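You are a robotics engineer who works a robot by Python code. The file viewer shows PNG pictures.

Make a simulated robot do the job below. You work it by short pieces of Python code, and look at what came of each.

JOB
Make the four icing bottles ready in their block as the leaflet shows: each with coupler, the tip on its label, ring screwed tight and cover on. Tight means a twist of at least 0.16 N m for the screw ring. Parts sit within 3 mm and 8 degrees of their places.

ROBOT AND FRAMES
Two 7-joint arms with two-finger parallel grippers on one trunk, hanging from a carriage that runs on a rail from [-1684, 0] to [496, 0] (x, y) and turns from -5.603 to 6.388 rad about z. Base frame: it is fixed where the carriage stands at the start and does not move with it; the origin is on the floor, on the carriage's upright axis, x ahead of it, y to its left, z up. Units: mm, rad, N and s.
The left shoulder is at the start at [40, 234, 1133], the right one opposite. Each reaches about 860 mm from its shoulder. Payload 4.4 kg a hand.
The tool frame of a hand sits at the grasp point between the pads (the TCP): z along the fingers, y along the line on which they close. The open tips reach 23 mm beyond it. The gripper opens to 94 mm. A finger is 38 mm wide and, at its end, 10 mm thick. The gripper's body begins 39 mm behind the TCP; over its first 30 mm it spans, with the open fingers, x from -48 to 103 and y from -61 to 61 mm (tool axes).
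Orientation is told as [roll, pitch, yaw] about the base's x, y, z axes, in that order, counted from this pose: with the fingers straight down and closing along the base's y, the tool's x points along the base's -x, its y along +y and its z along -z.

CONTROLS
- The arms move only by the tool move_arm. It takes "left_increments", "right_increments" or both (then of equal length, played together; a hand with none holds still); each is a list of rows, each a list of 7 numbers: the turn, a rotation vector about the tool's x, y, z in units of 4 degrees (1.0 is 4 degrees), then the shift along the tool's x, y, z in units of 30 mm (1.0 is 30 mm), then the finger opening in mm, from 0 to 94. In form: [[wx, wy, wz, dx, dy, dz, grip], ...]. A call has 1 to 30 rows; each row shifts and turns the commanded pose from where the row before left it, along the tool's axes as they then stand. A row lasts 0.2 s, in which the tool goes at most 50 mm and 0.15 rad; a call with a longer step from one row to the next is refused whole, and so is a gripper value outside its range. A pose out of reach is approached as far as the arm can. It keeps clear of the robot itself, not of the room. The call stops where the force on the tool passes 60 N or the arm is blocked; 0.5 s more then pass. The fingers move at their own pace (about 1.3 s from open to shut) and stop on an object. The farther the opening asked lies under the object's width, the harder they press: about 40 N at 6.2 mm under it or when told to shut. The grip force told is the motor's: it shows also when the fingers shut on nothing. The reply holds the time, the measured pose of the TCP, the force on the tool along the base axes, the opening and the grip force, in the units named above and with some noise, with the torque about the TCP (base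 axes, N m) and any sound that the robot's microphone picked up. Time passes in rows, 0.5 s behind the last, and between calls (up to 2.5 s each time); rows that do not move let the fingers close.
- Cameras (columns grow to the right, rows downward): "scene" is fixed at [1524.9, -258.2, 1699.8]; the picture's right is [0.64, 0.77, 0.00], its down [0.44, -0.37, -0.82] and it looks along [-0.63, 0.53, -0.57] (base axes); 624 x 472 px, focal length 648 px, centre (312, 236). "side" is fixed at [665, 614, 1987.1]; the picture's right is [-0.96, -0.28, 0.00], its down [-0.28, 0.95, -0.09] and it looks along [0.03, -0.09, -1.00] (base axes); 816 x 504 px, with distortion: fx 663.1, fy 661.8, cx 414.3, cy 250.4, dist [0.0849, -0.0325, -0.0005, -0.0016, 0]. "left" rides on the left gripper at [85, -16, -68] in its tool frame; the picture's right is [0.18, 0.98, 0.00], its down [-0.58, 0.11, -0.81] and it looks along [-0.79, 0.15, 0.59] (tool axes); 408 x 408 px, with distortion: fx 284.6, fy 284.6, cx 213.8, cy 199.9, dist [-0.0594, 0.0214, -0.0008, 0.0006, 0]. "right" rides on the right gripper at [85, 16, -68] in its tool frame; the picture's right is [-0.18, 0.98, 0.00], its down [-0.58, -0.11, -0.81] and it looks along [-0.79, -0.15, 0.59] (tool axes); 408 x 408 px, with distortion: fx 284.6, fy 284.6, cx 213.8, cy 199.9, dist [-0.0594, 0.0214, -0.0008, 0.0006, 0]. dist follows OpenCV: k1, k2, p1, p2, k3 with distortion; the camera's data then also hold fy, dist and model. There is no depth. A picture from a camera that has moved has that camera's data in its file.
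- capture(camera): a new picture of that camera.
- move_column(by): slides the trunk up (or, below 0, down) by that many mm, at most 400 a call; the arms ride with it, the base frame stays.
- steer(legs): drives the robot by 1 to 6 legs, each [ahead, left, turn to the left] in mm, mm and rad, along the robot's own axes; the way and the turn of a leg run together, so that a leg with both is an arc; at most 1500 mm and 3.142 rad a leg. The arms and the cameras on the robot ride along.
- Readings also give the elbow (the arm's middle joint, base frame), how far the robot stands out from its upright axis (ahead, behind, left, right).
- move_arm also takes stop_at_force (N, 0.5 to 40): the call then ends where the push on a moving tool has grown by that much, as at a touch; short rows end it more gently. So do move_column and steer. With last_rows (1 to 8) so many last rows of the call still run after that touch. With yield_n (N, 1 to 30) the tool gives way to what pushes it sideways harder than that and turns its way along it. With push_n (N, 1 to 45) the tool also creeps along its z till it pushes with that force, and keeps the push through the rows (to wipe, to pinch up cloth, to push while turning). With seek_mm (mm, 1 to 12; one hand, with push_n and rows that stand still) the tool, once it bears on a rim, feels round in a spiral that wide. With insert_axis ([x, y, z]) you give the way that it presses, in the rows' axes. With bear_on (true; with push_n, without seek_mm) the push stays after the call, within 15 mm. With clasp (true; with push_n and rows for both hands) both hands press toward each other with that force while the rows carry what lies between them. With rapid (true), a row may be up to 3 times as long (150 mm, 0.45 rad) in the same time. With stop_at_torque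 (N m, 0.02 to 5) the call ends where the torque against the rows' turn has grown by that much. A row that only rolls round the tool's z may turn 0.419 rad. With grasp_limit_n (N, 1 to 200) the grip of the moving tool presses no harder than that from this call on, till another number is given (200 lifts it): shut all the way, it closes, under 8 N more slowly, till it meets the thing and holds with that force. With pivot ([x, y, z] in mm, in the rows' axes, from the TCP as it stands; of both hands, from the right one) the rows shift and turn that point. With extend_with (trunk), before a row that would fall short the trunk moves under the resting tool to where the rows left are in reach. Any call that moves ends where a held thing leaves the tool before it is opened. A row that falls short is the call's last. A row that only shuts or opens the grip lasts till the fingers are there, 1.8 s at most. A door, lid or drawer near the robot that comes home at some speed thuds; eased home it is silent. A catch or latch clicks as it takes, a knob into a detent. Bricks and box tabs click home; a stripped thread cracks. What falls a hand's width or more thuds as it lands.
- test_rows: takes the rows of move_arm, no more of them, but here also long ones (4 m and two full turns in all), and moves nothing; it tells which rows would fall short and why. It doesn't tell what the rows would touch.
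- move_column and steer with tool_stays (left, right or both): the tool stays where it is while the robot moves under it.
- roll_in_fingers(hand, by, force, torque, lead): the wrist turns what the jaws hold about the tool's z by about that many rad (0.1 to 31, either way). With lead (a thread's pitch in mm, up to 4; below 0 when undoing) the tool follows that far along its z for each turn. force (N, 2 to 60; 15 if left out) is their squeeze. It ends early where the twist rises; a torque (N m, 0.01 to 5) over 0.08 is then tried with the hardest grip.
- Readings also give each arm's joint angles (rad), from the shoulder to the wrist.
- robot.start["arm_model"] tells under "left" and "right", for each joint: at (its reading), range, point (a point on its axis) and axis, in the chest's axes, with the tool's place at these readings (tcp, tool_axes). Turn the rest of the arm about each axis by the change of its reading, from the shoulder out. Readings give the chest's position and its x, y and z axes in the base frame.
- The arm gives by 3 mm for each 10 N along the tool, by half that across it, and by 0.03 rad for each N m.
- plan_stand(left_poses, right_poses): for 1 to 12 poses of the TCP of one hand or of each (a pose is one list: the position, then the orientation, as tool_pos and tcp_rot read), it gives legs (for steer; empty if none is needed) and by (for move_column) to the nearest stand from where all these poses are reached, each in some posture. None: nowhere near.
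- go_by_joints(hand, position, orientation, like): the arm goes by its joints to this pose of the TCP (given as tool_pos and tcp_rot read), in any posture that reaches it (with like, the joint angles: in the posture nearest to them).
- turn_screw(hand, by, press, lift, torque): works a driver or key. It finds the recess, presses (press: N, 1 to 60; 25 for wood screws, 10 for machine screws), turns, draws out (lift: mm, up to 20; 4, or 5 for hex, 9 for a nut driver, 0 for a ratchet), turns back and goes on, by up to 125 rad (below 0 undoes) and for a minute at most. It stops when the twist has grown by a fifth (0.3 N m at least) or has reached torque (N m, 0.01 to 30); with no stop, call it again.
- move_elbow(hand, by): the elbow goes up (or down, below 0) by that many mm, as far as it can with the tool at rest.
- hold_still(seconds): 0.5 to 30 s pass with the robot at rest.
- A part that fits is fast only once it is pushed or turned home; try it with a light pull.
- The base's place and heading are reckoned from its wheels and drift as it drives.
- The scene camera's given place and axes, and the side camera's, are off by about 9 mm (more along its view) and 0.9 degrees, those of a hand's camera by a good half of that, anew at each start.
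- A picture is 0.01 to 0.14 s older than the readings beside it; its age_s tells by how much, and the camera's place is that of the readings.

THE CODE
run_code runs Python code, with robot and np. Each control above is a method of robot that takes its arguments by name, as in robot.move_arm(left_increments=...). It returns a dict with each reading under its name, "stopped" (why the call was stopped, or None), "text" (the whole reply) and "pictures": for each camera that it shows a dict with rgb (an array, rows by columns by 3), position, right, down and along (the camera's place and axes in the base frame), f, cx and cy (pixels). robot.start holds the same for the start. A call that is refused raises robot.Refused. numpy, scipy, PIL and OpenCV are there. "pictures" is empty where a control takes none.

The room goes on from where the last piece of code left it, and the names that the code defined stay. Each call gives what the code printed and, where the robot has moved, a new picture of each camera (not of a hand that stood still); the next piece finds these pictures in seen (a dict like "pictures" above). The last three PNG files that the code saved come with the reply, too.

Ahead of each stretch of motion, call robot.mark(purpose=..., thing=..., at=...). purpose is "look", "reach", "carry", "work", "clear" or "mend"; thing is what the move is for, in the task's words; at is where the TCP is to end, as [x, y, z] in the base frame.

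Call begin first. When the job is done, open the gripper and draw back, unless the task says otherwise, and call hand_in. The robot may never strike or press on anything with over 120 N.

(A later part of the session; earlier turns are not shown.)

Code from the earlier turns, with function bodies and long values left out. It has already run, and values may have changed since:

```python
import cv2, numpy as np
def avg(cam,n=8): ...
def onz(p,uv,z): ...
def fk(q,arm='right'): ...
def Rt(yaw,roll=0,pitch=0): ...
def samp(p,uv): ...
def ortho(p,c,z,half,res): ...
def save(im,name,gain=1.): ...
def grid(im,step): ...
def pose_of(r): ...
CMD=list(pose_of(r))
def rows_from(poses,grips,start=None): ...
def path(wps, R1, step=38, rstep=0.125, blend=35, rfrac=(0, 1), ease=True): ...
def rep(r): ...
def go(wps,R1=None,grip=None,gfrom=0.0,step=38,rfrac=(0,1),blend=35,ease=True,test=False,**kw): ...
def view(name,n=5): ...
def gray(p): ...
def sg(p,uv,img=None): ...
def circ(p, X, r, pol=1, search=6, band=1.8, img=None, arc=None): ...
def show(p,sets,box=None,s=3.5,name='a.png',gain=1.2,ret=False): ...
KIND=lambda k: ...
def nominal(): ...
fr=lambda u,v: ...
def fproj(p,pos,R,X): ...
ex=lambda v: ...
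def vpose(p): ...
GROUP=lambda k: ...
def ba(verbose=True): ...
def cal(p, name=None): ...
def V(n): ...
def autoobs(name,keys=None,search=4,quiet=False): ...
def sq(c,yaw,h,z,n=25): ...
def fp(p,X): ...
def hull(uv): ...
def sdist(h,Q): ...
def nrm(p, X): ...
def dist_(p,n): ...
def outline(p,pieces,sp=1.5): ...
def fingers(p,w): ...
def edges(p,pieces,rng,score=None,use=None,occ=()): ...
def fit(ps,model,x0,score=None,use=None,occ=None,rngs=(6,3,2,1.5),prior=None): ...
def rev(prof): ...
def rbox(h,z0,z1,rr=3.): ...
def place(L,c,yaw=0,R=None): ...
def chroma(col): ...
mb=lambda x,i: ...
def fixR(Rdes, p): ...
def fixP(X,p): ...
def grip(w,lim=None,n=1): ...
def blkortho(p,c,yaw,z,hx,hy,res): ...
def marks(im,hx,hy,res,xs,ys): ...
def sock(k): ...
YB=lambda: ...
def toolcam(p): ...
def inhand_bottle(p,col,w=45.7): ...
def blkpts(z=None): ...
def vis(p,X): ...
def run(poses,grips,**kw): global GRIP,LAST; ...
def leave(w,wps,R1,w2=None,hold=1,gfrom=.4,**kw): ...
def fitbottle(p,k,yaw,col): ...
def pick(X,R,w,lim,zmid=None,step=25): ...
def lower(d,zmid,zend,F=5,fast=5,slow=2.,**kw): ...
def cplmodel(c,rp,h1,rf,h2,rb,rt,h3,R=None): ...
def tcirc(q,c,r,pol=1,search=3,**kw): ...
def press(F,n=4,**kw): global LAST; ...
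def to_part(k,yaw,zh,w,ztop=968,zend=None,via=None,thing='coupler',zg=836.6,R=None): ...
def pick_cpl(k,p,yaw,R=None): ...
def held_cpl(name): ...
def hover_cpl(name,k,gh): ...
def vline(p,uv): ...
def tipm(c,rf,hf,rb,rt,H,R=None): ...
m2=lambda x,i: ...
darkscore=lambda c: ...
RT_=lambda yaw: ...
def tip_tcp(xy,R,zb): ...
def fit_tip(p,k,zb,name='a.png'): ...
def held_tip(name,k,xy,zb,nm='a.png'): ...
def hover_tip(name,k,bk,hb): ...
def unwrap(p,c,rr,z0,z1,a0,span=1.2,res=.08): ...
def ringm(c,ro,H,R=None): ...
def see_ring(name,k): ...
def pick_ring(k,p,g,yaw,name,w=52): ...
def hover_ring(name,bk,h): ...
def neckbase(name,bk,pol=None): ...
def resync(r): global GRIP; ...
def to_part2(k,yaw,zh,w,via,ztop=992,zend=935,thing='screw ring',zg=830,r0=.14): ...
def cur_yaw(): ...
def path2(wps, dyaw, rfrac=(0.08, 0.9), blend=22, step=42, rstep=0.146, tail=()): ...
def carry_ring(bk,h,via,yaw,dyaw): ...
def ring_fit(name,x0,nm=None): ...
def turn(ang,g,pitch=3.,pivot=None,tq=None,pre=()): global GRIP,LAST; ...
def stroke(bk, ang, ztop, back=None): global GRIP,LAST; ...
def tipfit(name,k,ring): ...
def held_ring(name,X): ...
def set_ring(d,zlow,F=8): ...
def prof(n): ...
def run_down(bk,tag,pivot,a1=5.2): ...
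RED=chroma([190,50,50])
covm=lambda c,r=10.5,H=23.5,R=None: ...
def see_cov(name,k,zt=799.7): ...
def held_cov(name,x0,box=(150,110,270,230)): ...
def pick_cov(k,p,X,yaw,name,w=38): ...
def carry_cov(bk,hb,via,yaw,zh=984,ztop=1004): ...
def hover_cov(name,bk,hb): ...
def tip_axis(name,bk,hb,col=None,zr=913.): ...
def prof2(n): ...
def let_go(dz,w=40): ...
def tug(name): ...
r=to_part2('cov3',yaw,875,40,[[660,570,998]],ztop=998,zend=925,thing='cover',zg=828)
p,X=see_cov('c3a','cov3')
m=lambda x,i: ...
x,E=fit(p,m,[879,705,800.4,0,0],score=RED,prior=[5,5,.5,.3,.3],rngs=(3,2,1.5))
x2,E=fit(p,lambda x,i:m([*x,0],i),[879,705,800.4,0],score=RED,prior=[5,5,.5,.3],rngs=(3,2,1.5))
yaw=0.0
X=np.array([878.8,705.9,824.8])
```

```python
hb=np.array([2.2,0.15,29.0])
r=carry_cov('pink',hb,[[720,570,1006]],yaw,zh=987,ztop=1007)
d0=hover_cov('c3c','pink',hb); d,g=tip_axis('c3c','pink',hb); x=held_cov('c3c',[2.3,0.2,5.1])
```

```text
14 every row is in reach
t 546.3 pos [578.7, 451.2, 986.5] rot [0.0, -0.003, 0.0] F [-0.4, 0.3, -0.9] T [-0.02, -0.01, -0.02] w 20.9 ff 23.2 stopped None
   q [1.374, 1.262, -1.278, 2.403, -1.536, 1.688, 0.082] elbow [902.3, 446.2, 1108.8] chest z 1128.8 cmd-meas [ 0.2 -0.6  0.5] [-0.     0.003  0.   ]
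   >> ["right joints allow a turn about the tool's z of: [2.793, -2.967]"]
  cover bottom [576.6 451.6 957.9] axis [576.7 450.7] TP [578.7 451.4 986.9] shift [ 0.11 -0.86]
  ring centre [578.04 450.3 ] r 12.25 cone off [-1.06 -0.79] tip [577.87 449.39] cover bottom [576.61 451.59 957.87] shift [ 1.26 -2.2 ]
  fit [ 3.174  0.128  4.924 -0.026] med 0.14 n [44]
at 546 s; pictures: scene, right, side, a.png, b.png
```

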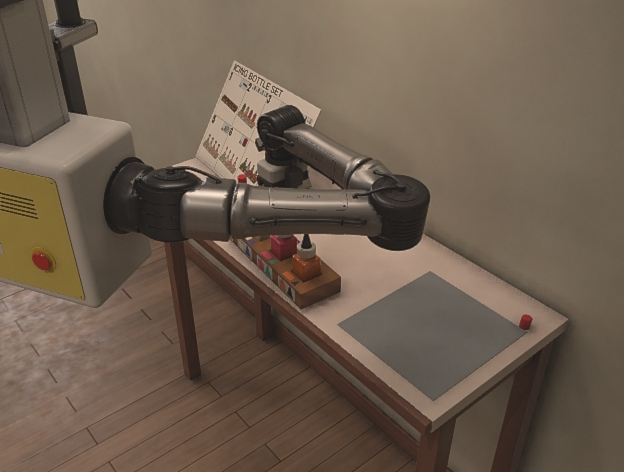

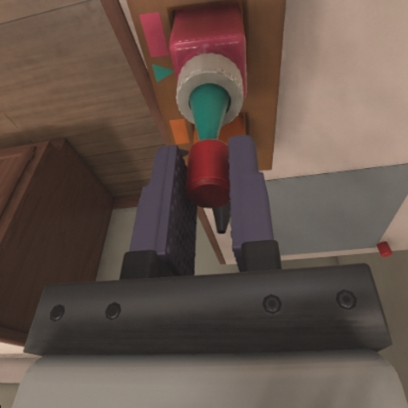

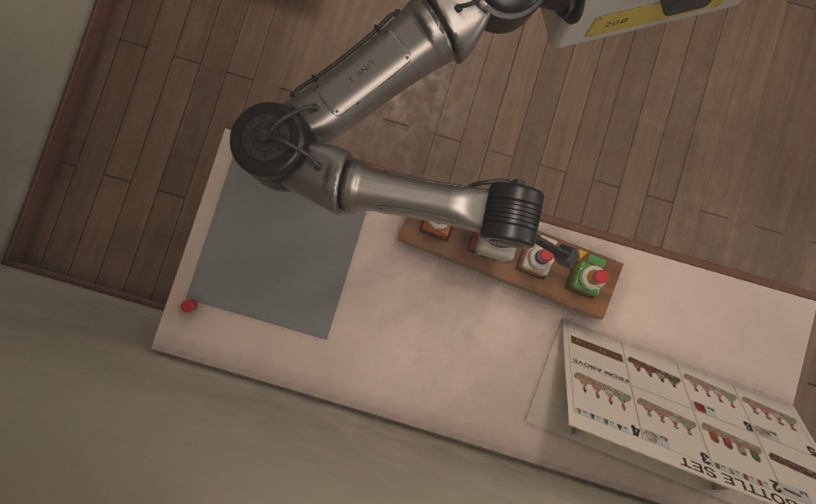

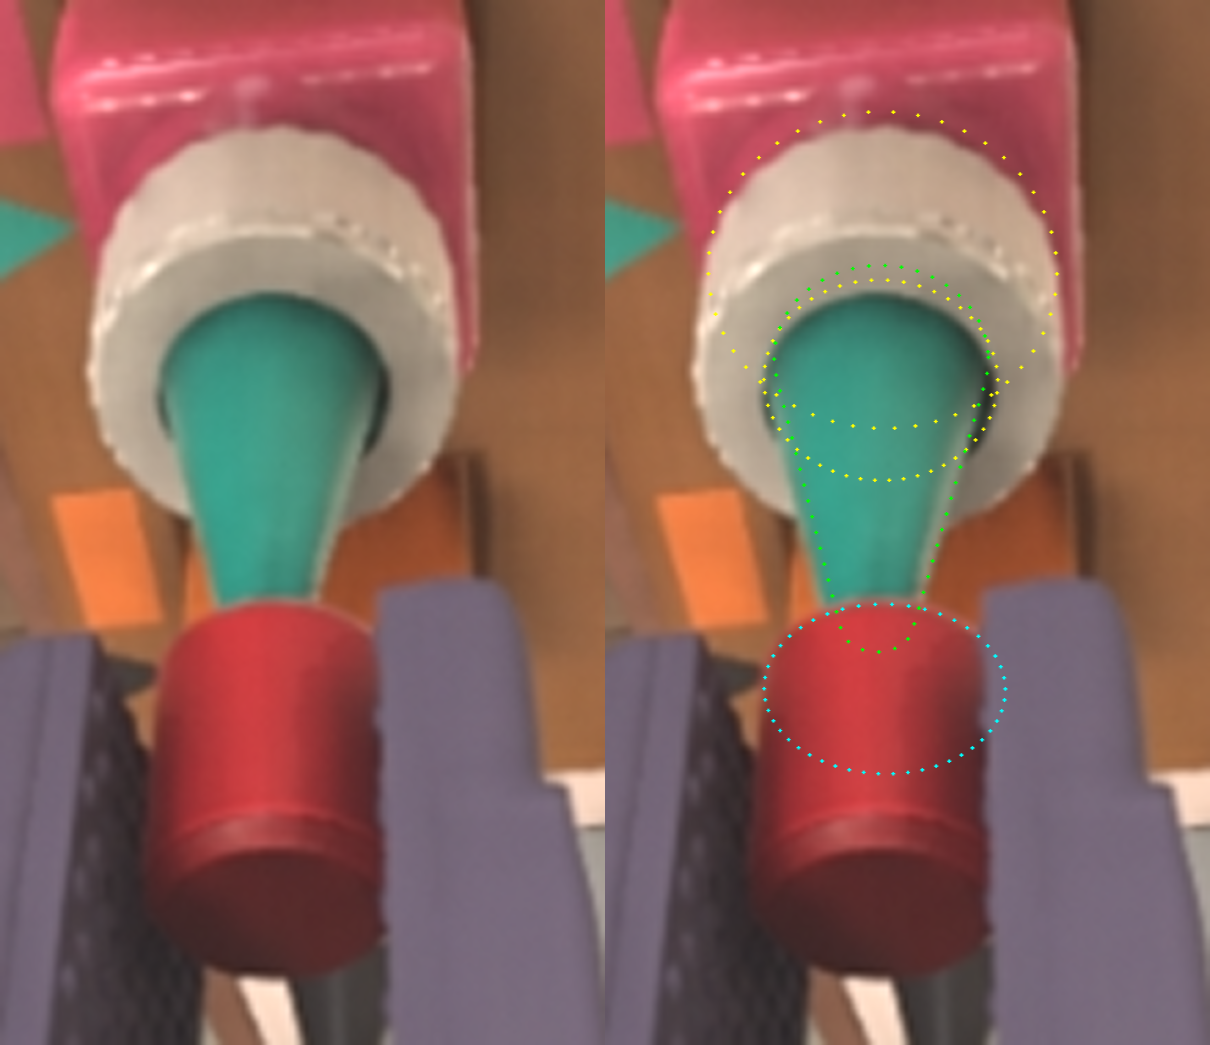

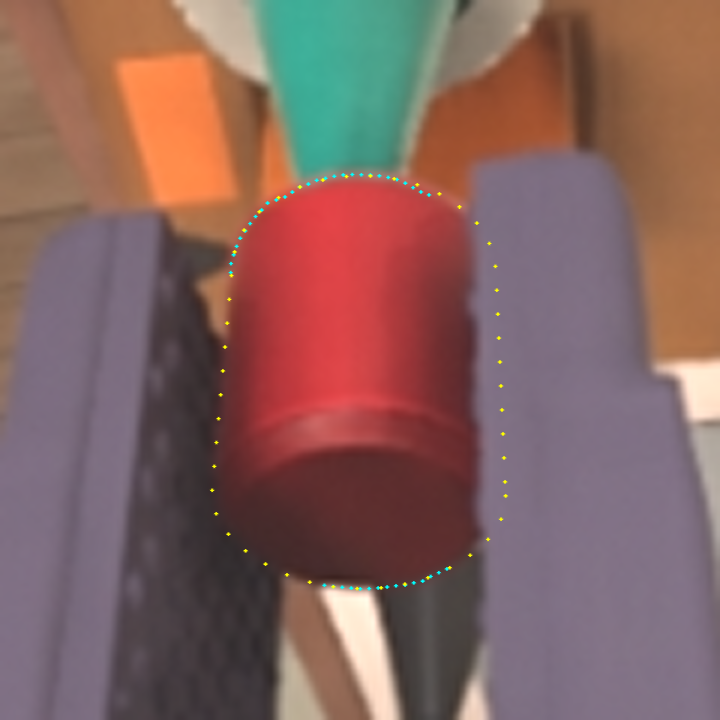

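```python
CMD[0][2]=986.7
r=lower([1.1,-1.8],967,949,F=12,fast=5,slow=2)
view('c3d'); prof2('c3d'); x=held_cov('c3d',[2.3,0.2,5.1],box=(150,80,270,230)); p=V('c3d'); print('cover top',np.round(p['TP']+p['TR']@x[:3],1))
```

```text
t 549.2 pos [579.7, 448.5, 958.8] rot [0.0, -0.001, 0.0] F [-1.1, -0.3, 2.6] T [-0.02, 0.06, 0.01] w 20.9 ff 23.0 stopped stopped in row 12 (right hand): the force on the tool changed by as much as was asked; the commanded pose now lies on the row's line, as far along as the tool got
   q [1.309, 1.269, -1.307, 2.412, -1.613, 1.639, 0.08] elbow [903.2, 445.4, 1102.1] chest z 1128.7 cmd-meas [0.3 0.5 0. ] [ 0.  0. -0.]
   >> ["right joints allow a turn about the tool's z of: [2.793, -2.967]", 'heard: snap', "stopped in row 12 (right hand): the force on the tool changed by as much as was asked; the commanded pose now lies on the row's line, as far along as the tool got"]
   c3d [579.9 448.4 959.2] [(70.0, 10), (79.0, 36), (102.8, 15), (113.7, 23), (138.6, 25), (183.9, 21), (208.0, 71), (211.9, 13), (216.8, 30), (223.7, 13)]
  fit [ 3.318  0.185  4.717 -0.02 ] med 0.08 n [42]
cover top [576.6 448.6 954.5]
at 549 s; pictures: scene, right, side, b.png
```

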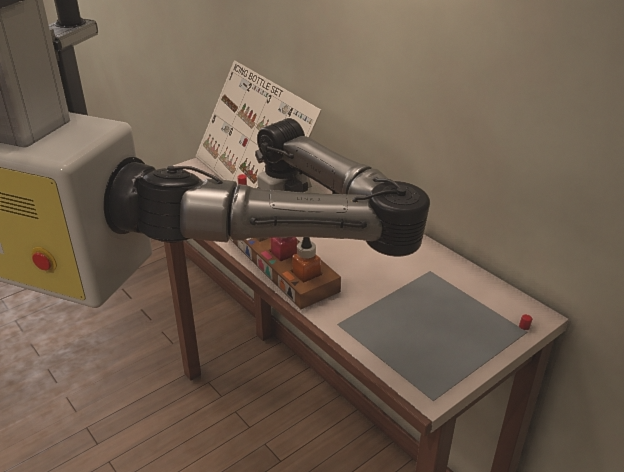

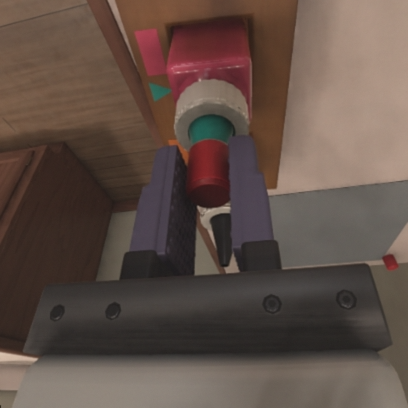

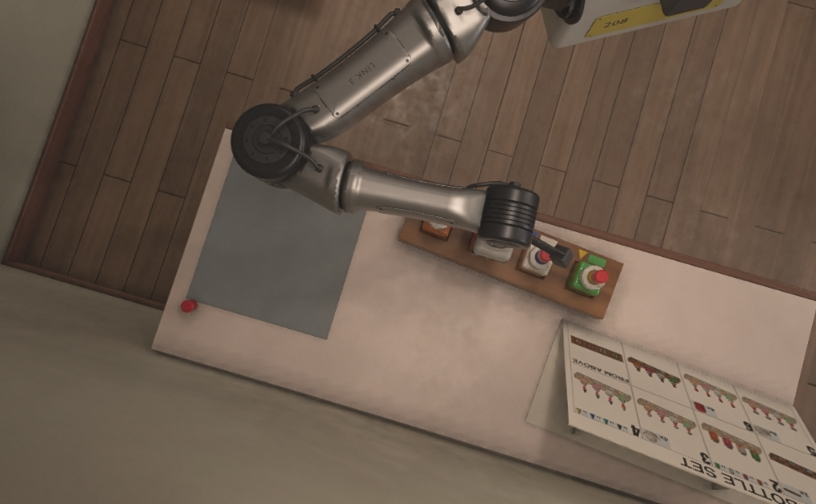

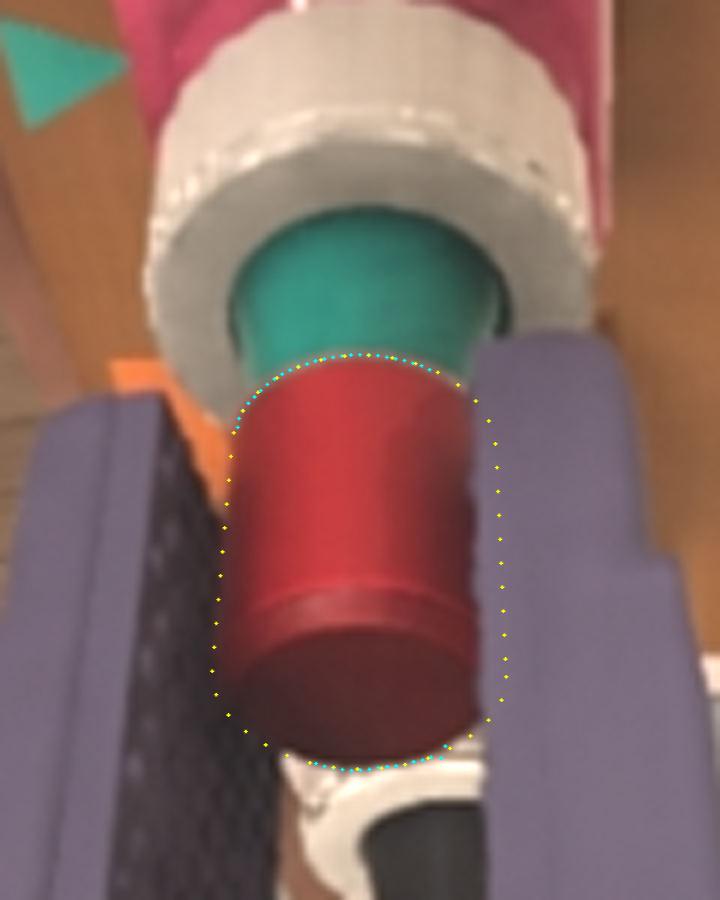

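```python
r=tug('c3e')
```

```text
t 549.9 pos [580.5, 449.0, 959.5] rot [0.0, -0.003, 0.0] F [0.0, -0.2, -1.8] T [-0.01, 0.0, 0.01] w 20.9 ff 22.7 stopped None
   q [1.311, 1.269, -1.304, 2.412, -1.611, 1.642, 0.08] elbow [906.9, 442.7, 1101.1] chest z 1128.7 cmd-meas [-0.5 -0.   1.8] [-0.     0.002  0.   ]
   >> ["right joints allow a turn about the tool's z of: [2.793, -2.967]"]
  mean force [0.15, 0.17, -2.1]
   c3e [580.  449.  960.3] [(78.3, 35), (102.0, 21), (113.0, 23), (138.6, 26), (183.9, 21), (208.1, 60), (215.4, 27), (222.2, 15)]
at 550 s; pictures: scene, side
```

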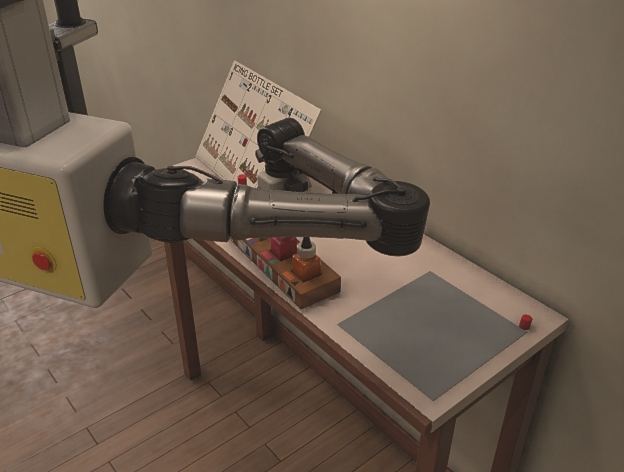

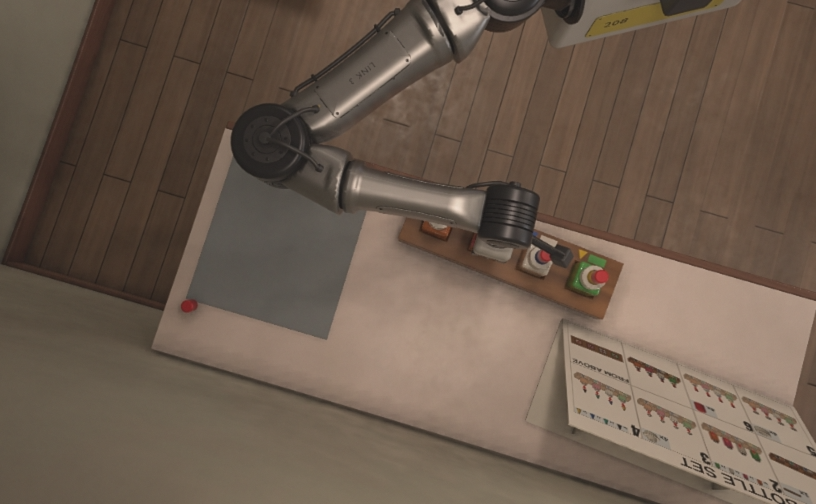

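```python
r=let_go(-2.4); assert r['right_grip_width']>33
CMD[0][2]=r['right_tool_pos'][2]
r=to_part2('cov4',yaw,876,40,[[780,560,1000]],ztop=1000,zend=925,thing='cover',zg=828)
p,X=see_cov('c4a','cov4')
m=lambda x,i:covm([x[0],x[1],x[2]],10.55,23.8,R=ex([x[3],x[4],0]))
x,E=fit(p,m,[X[0],X[1],800.3,0,0],score=RED,prior=[5,5,.5,.3,.3],rngs=(3,2,1.5))
show(p,[E[0],dist_(p,outline(p,m(x,0),4)[0])],(150,50,280,180),6,gain=1.2)
```

```text
t 551.0 pos [580.0, 450.0, 958.6] rot [0.0, -0.001, 0.0] F [-0.6, -0.4, 0.3] T [0.0, 0.01, -0.03] w 40.0 ff 0.0 stopped None
   q [1.306, 1.271, -1.307, 2.41, -1.616, 1.637, 0.077] elbow [906.9, 444.9, 1102.2] chest z 1128.8 cmd-meas [-0.  -1.   0.3] [ 0.  0. -0.]
   >> ["right joints allow a turn about the tool's z of: [2.793, -2.967]"]
17 every row is in reach
t 554.9 pos [1043.6, 705.7, 875.5] rot [0.0, -0.001, 0.0] F [0.2, 0.4, 0.1] T [0.04, -0.01, 0.01] w 40.0 ff 0.0 stopped None
   q [1.096, 1.44, -1.335, 0.754, -1.442, 1.365, -1.758] elbow [953.1, 394.4, 1098.4] chest z 1129.0 cmd-meas [-1.6 -0.6  0.5] [-0.     0.001  0.   ]
   >> ["right joints allow a turn about the tool's z of: [4.712, -1.222]"]
  fit [1043.717  704.263] med 0.37 n [108]
  cover [1043.72  704.26] BA [1042.   705.1  823.4] TP [1043.6  705.7  875.6] CMD [1042.5  705.3  875.8]
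  fit [ 1.043235e+03  7.026700e+02  8.000350e+02 -1.090000e-01  1.700000e-02] med 0.1 n [108]
at 555 s; pictures: scene, right, side, a.png
```

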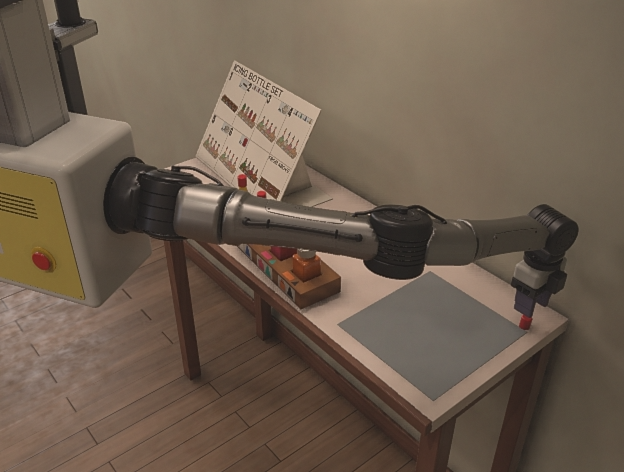

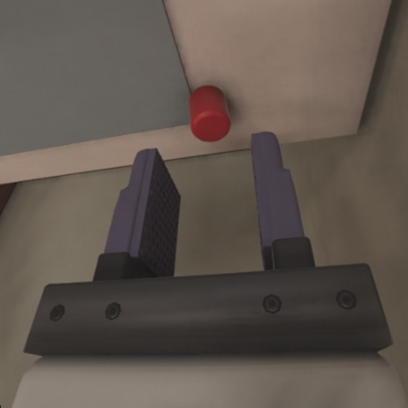

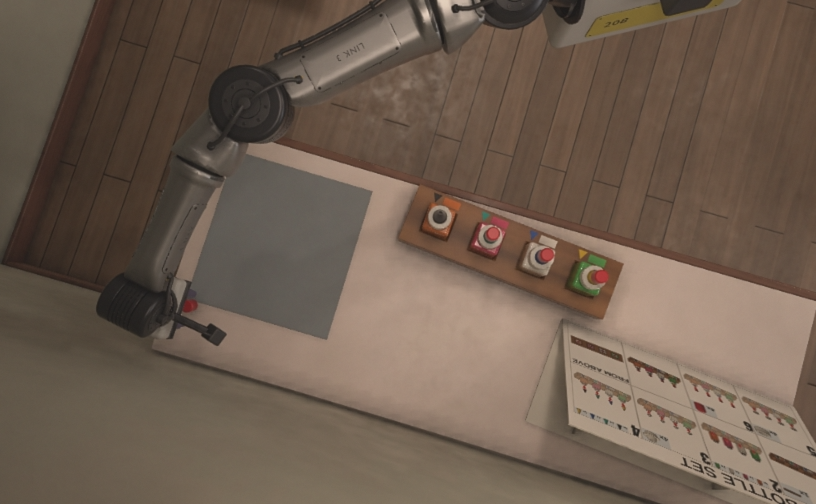

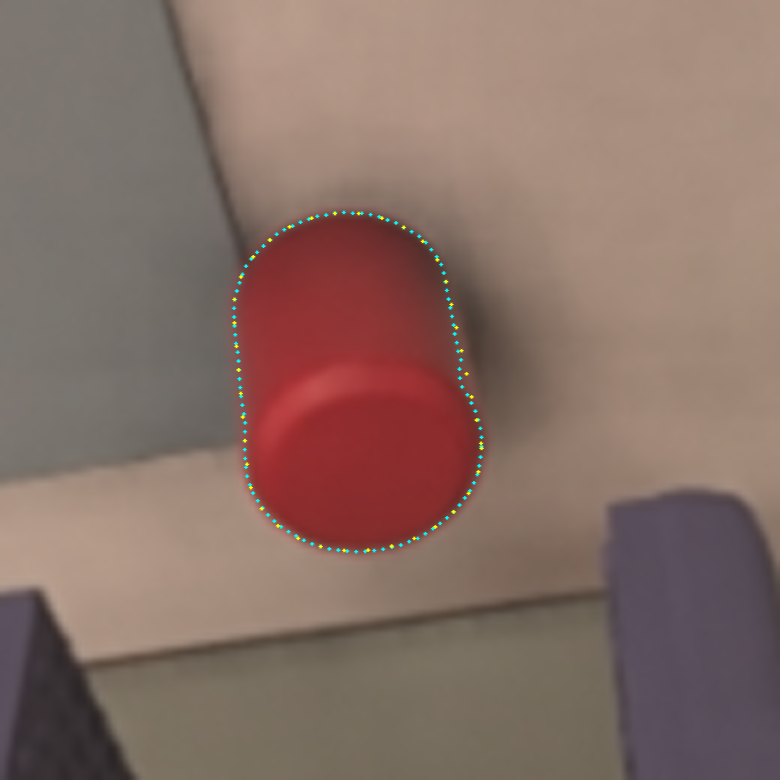

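```python
X=np.array([1042.8,704.0,824.5])
hc=pick_cov('cov4',p,X,yaw,'c4b',w=40); prof2('c4b')
```

```text
t 557.0 pos [1042.2, 704.7, 828.5] rot [0.0, -0.001, 0.0] F [-0.6, -0.9, 1.3] T [0.01, -0.02, 0.03] w 20.9 ff 23.3 stopped None
   q [0.995, 1.382, -1.354, 0.677, -1.358, 1.271, -1.801] elbow [941.3, 406.1, 1080.1] chest z 1129.0 cmd-meas [-0.3 -1.   0.6] [-0.     0.001  0.   ]
   >> ["right joints allow a turn about the tool's z of: [4.712, -1.047]"]
  expected [-0.3  -0.59  4.37]
  fit [ 1.995  0.054  1.716 -0.009] med 0.05 n [42]
   c4b [1042.5  704.6  828.9] [(145.0, 14), (191.4, 16), (214.8, 27)]
at 557 s; pictures: scene, right, side, b.png
```

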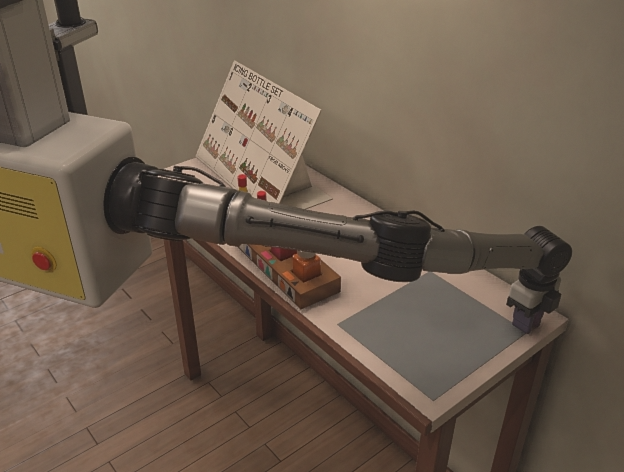

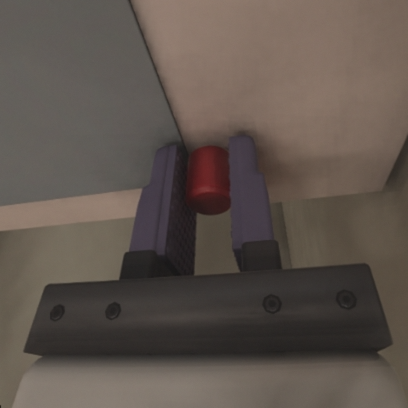

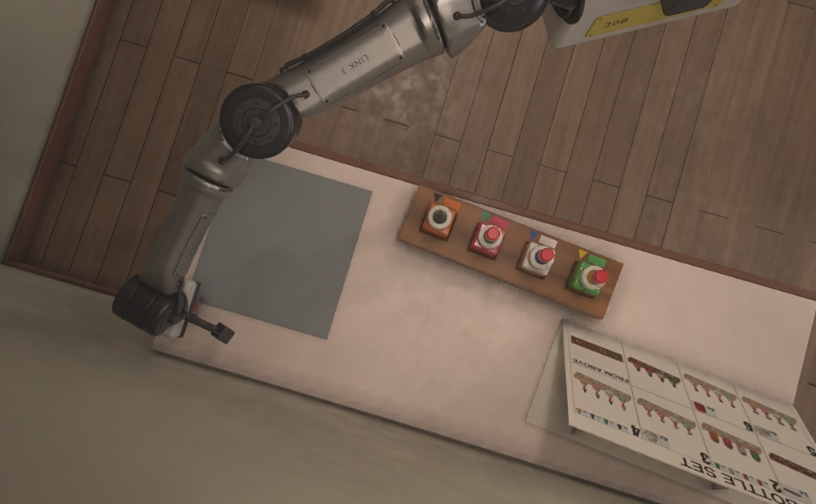

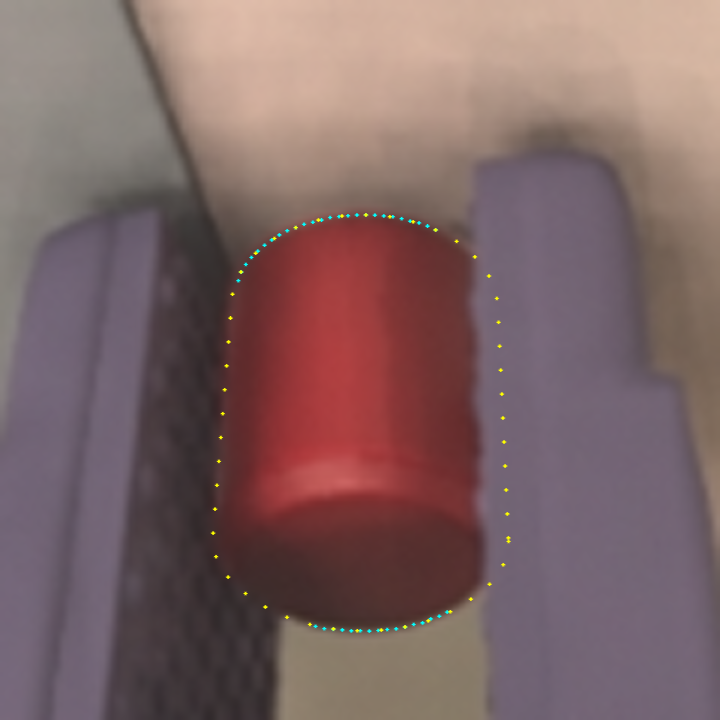

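```python
hb=np.array([0.7,0.15,27.0])
r=carry_cov('orange',hb,[[800,540,1004]],yaw,zh=985,ztop=1005)
d0=hover_cov('c4c','orange',hb); d,g=tip_axis('c4c','orange',hb); prof2('c4c')
```

```text
16 every row is in reach
t 560.6 pos [664.9, 441.9, 985.9] rot [0.0, -0.001, -0.002] F [0.7, 0.0, -1.1] T [-0.01, 0.02, -0.01] w 20.9 ff 23.1 stopped None
   q [1.234, 1.576, -1.154, 2.473, -1.51, 1.621, -0.152] elbow [979.4, 361.9, 1132.9] chest z 1127.2 cmd-meas [ 2.2  0.9 -0.9] [0.    0.001 0.002]
   >> ["right joints allow a turn about the tool's z of: [3.142, -2.793]"]
  cover bottom [664.7 442.4 958.9] axis [666.4 442.9] TP [665.4 442.2 985.9] shift [1.73 0.54]
  ring centre [666.32 441.37] r 12.22 cone off [-0.56 -0.49] tip [666.22 440.86] cover bottom [664.72 442.37 958.88] shift [ 1.51 -1.51]
   c4c [665.4 442.2 985.9] [(70.7, 30), (73.5, 18), (74.9, 29), (82.2, 11), (86.7, 66), (144.3, 32), (191.8, 22), (214.5, 31)]
at 561 s; pictures: scene, right, side, a.png
```

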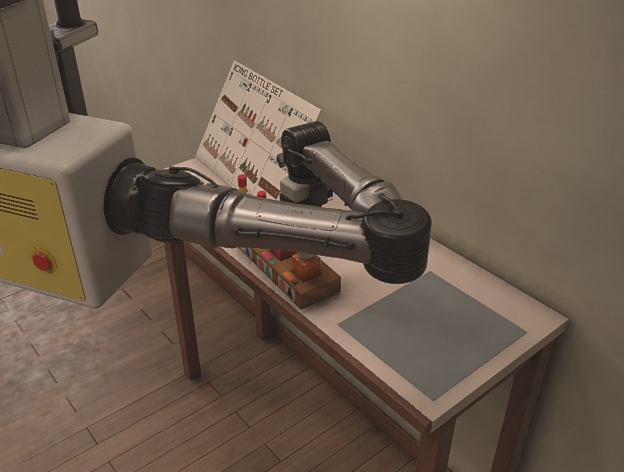

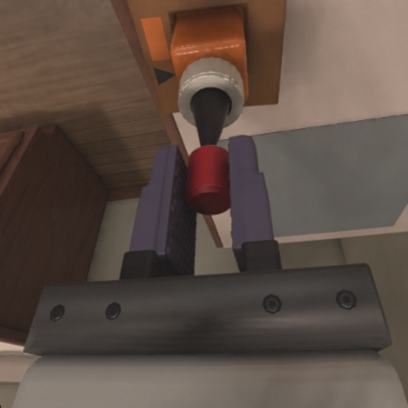

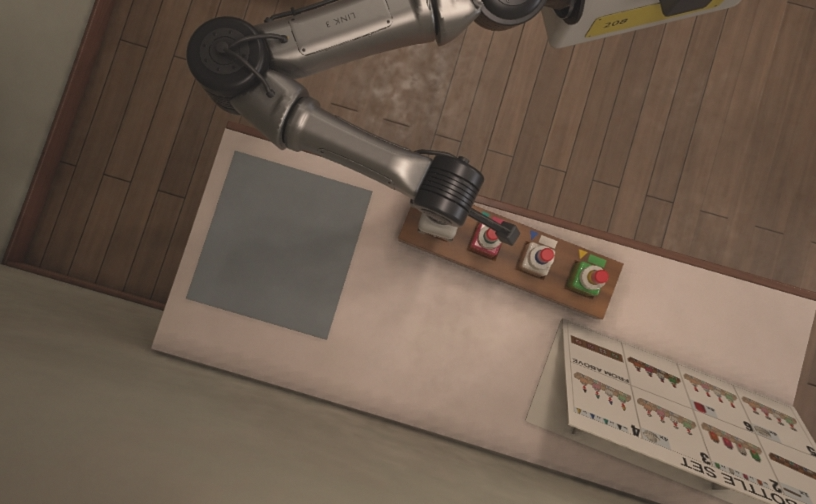

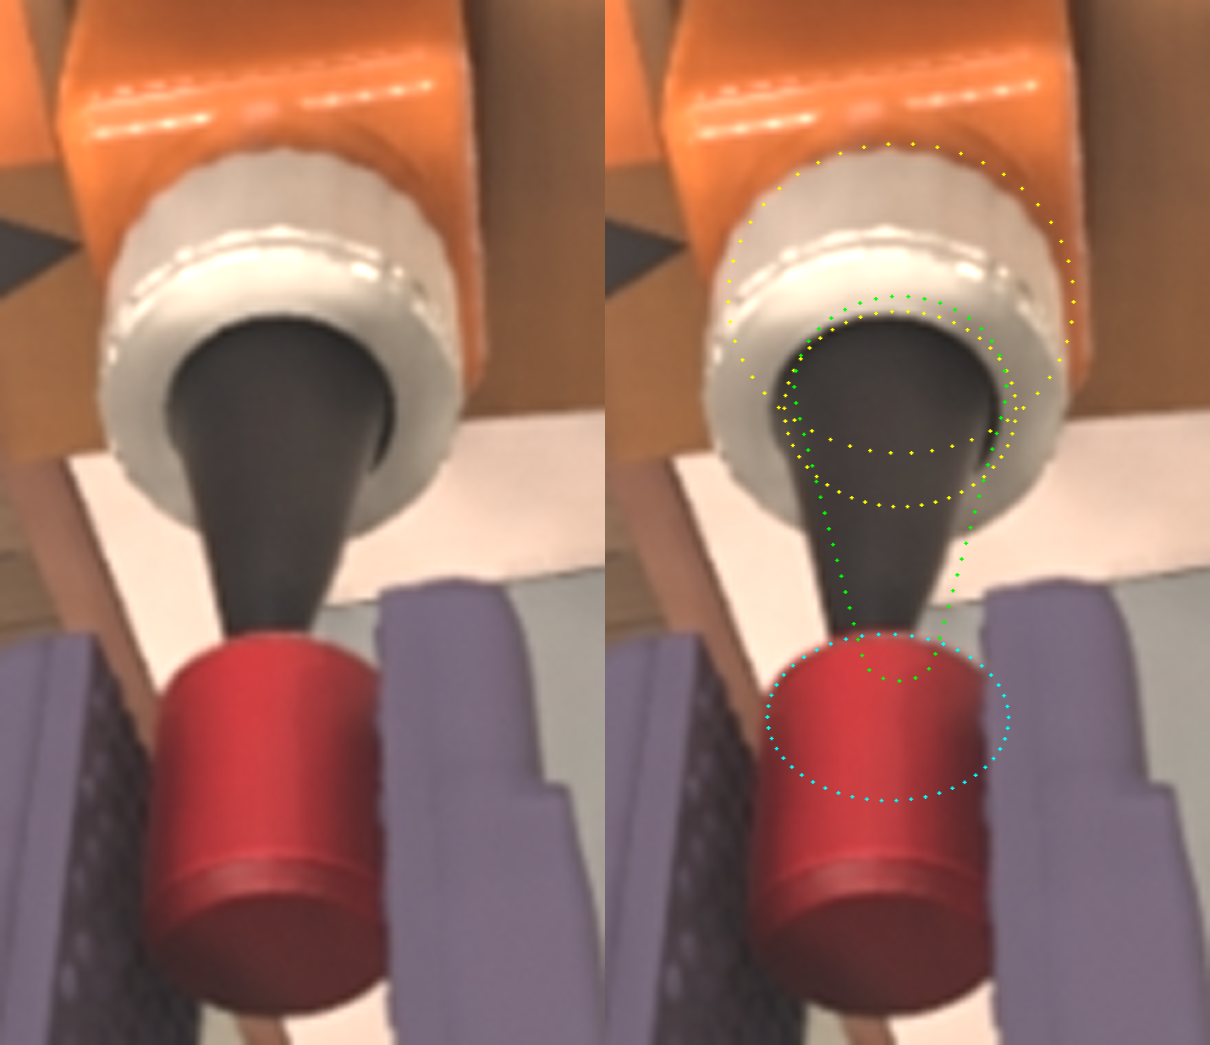

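```python
CMD[0][2]=985.9
r=lower([1.3,-1.4],965,947,F=12,fast=5,slow=2)
view('c4d'); prof2('c4d'); x=held_cov('c4d',[1.2,0.2,2.7],box=(150,80,270,230)); p=V('c4d'); print('cover top',np.round(p['TP']+p['TR']@x[:3],1))
```

```text
t 563.6 pos [667.3, 441.6, 955.6] rot [0.0, -0.003, -0.002] F [0.6, 1.6, 0.6] T [0.01, -0.04, -0.03] w 20.9 ff 23.2 stopped stopped in row 12 (right hand): the force on the tool changed by as much as was asked; the commanded pose now lies on the row's line, as far along as the tool got
   q [1.162, 1.585, -1.206, 2.482, -1.604, 1.543, -0.154] elbow [981.9, 359.8, 1128.6] chest z 1127.2 cmd-meas [ 0.5 -0.5  0. ] [0.    0.003 0.002]
   >> ["right joints allow a turn about the tool's z of: [3.142, -2.793]", 'heard: snap', "stopped in row 12 (right hand): the force on the tool changed by as much as was asked; the commanded pose now lies on the row's line, as far along as the tool got"]
   c4d [667.6 441.  956.1] [(77.1, 15), (82.9, 32), (101.1, 29), (103.7, 22), (105.8, 25), (108.3, 16), (114.9, 19), (118.6, 39), (144.2, 26), (191.8, 20), (214.6, 70)]
  fit [ 1.981 -0.1    1.818 -0.01 ] med 0.08 n [39]
cover top [665.6 440.9 954.3]
at 564 s; pictures: scene, right, side, b.png
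```

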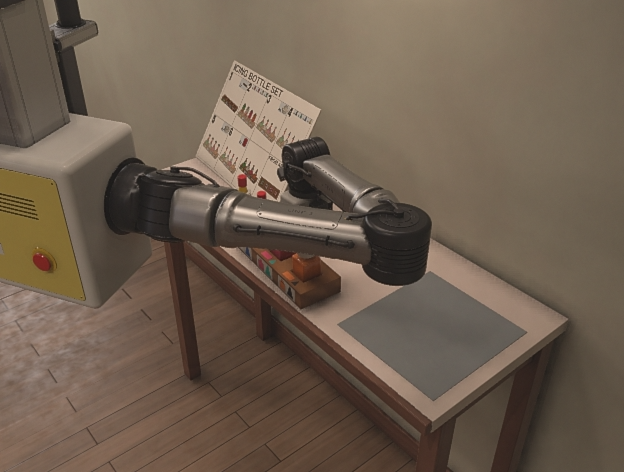

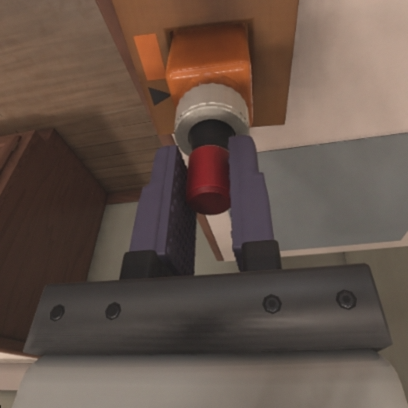

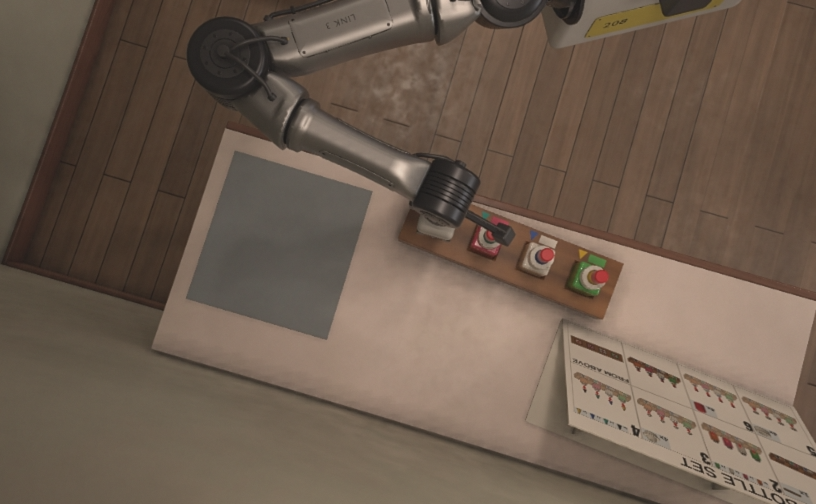

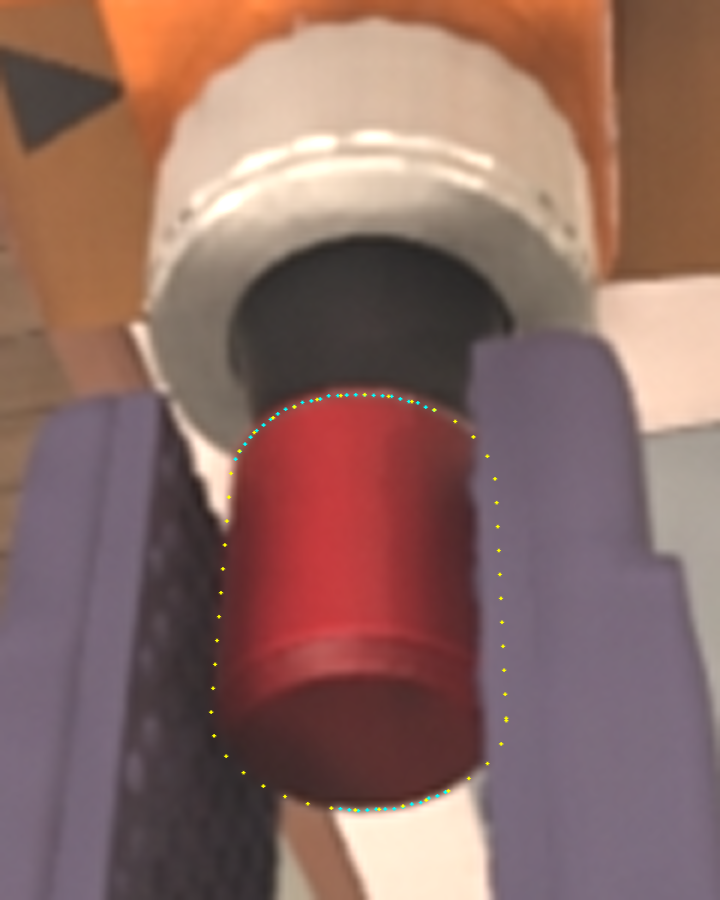

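```python
r=tug('c4e')
```

```text
t 564.3 pos [667.5, 440.4, 957.5] rot [0.0, -0.003, 0.0] F [0.3, 0.1, -2.1] T [0.03, -0.07, -0.01] w 20.9 ff 23.3 stopped None
   q [1.166, 1.588, -1.201, 2.482, -1.597, 1.548, -0.157] elbow [983.0, 357.6, 1127.5] chest z 1127.2 cmd-meas [0.3 0.7 0.6] [ 0.     0.003 -0.   ]
   >> ["right joints allow a turn about the tool's z of: [3.142, -2.793]"]
  mean force [0.72, 0.54, -2.54]
   c4e [667.5 440.9 958. ] [(77.6, 12), (82.9, 33), (101.1, 27), (103.7, 21), (105.8, 25), (108.3, 17), (114.9, 18), (118.6, 41), (144.2, 27), (191.8, 21), (214.7, 73), (222.1, 13)]
at 564 s; pictures: scene, side
```

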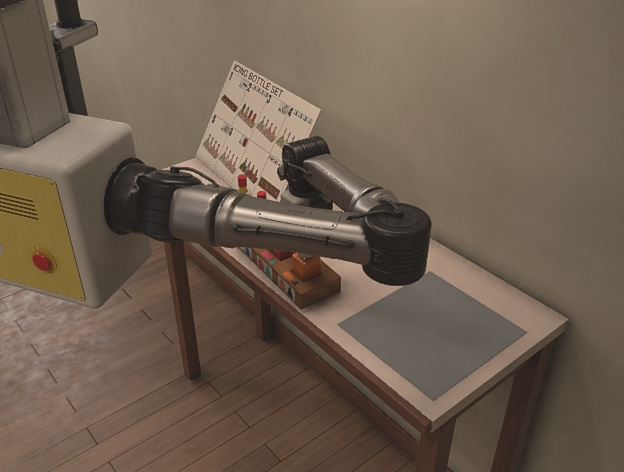

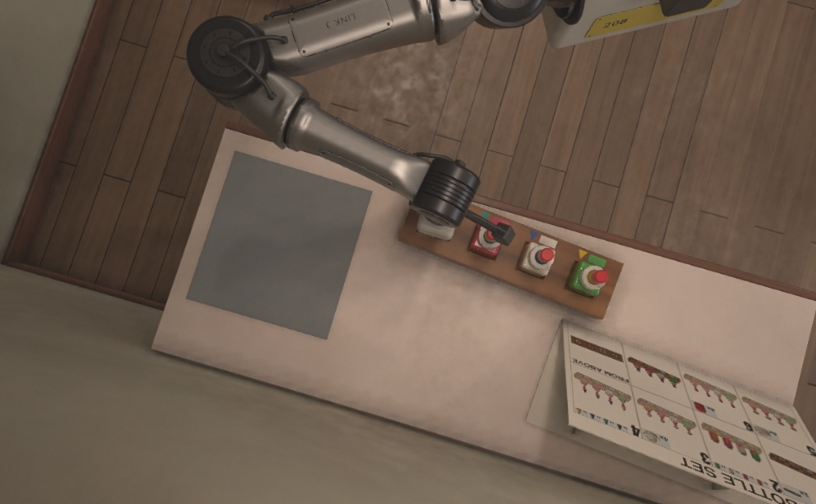

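```python
r=let_go(-2.7); assert r['right_grip_width']>33; view('c4f'); prof2('c4f')
CMD[0][2]=r['right_tool_pos'][2]; c=CMD[0].copy()
robot.mark(purpose='clear',thing='icing bottles',at=[900.,450.,1070.])
wps=[[c[0],c[1],1015],[900,450,1070]]
t=go(wps,Rt(0),grip=94,gfrom=.25,blend=25,test=True); print(t); assert t.startswith('every')
r=go(wps,Rt(0),grip=94,gfrom=.25,blend=25)
s=avg('side',12); sc=avg('scene',12)
show(s,[],(390,170,640,330),5,gain=1.5,name='a.png'); show(sc,[],(200,150,360,320),6,gain=1.5,name='b.png')
```

```text
t 565.4 pos [667.3, 441.4, 954.3] rot [0.0, -0.003, 0.0] F [0.8, -0.5, 0.1] T [-0.02, 0.0, 0.01] w 39.8 ff 0.0 stopped None
   q [1.161, 1.588, -1.204, 2.482, -1.604, 1.541, -0.157] elbow [983.0, 357.6, 1127.5] chest z 1127.2 cmd-meas [ 0.5 -0.3  1.1] [ 0.     0.003 -0.   ]
   >> ["right joints allow a turn about the tool's z of: [3.142, -2.793]"]
   c4f [667.8 440.9 955.1] [(77.5, 14), (82.7, 33), (101.0, 31), (103.1, 25), (105.5, 25), (108.0, 24), (114.6, 14), (118.3, 41), (143.5, 23), (190.8, 21), (214.2, 77)]
every row is in reach
t 567.5 pos [898.8, 450.0, 1068.8] rot [0.003, 0.001, 0.003] F [-0.8, 0.5, -0.2] T [0.01, 0.0, 0.03] w 93.7 ff 0.1 stopped None
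   q [1.367, 2.155, -1.155, 2.154, -1.342, 1.707, -1.018] elbow [1043.3, 161.2, 1178.4] chest z 1129.0 cmd-meas [1.2 0.  1.2] [-0.003 -0.001 -0.003]
   >> ["right joints allow a turn about the tool's z of: [4.363, -1.92]"]
at 567 s; pictures: scene, right, side, a.png, b.png
```

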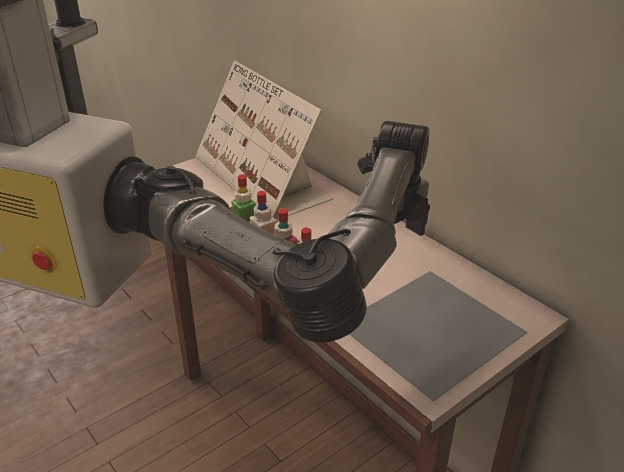

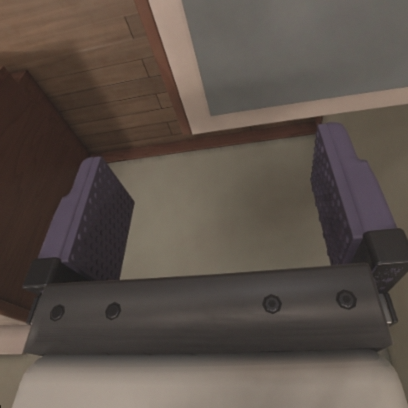

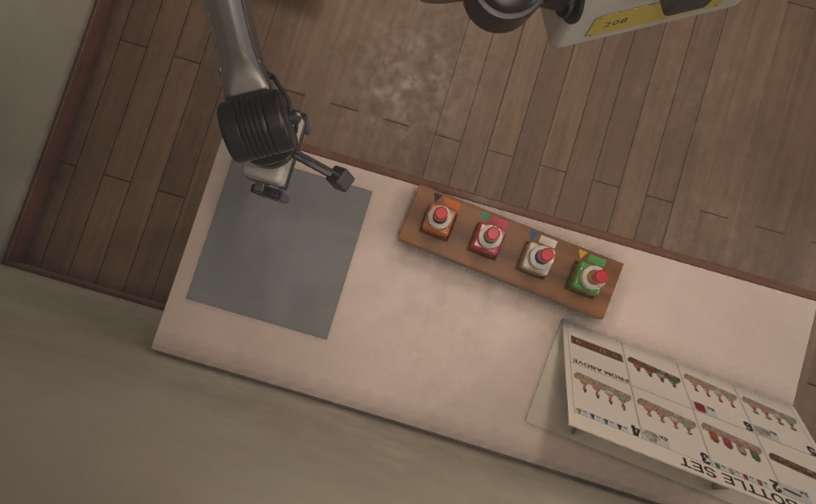

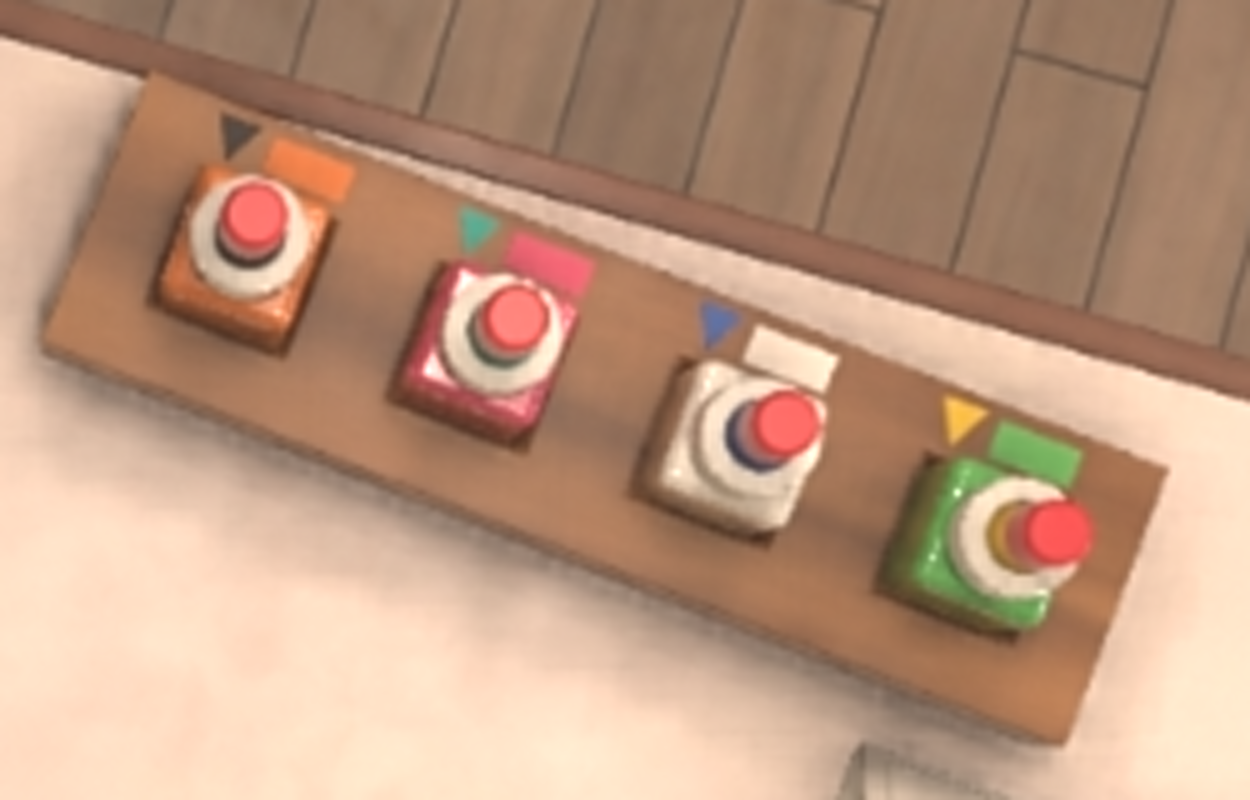

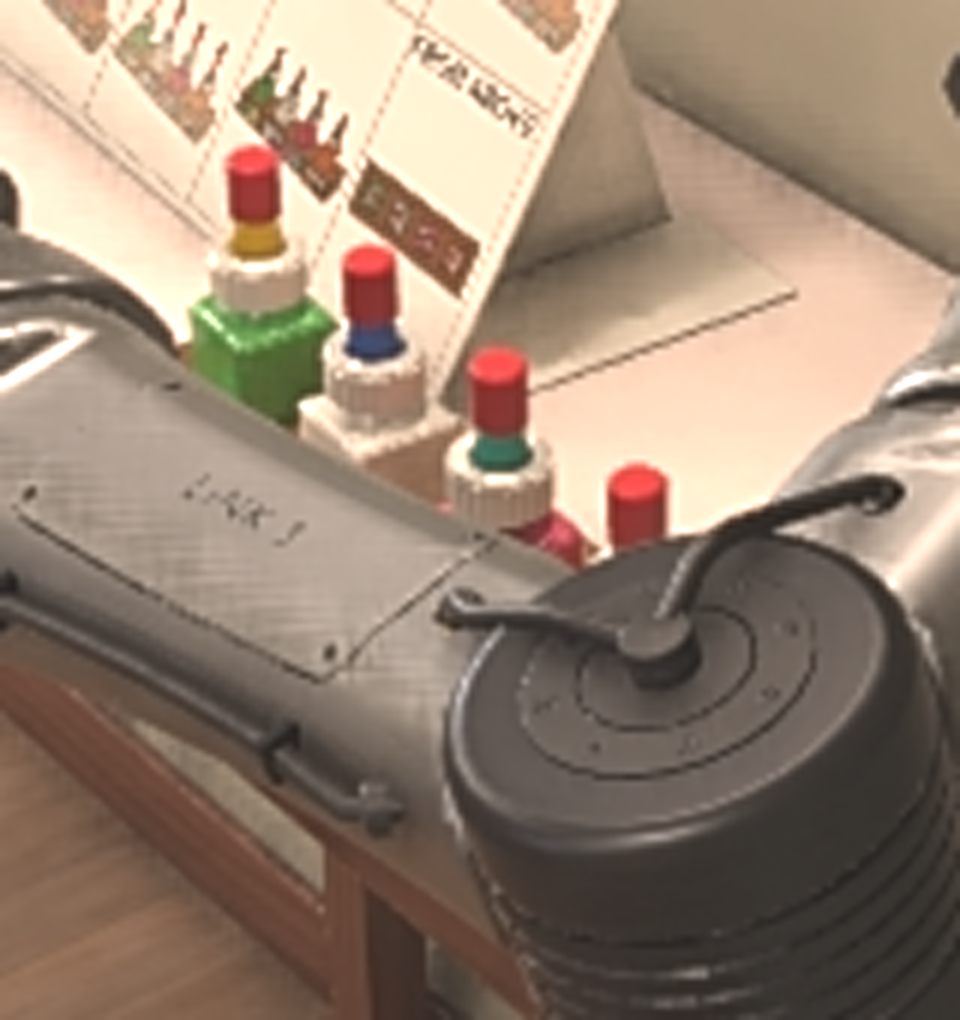

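Request:
hand_in()

```text
Handed in.
```

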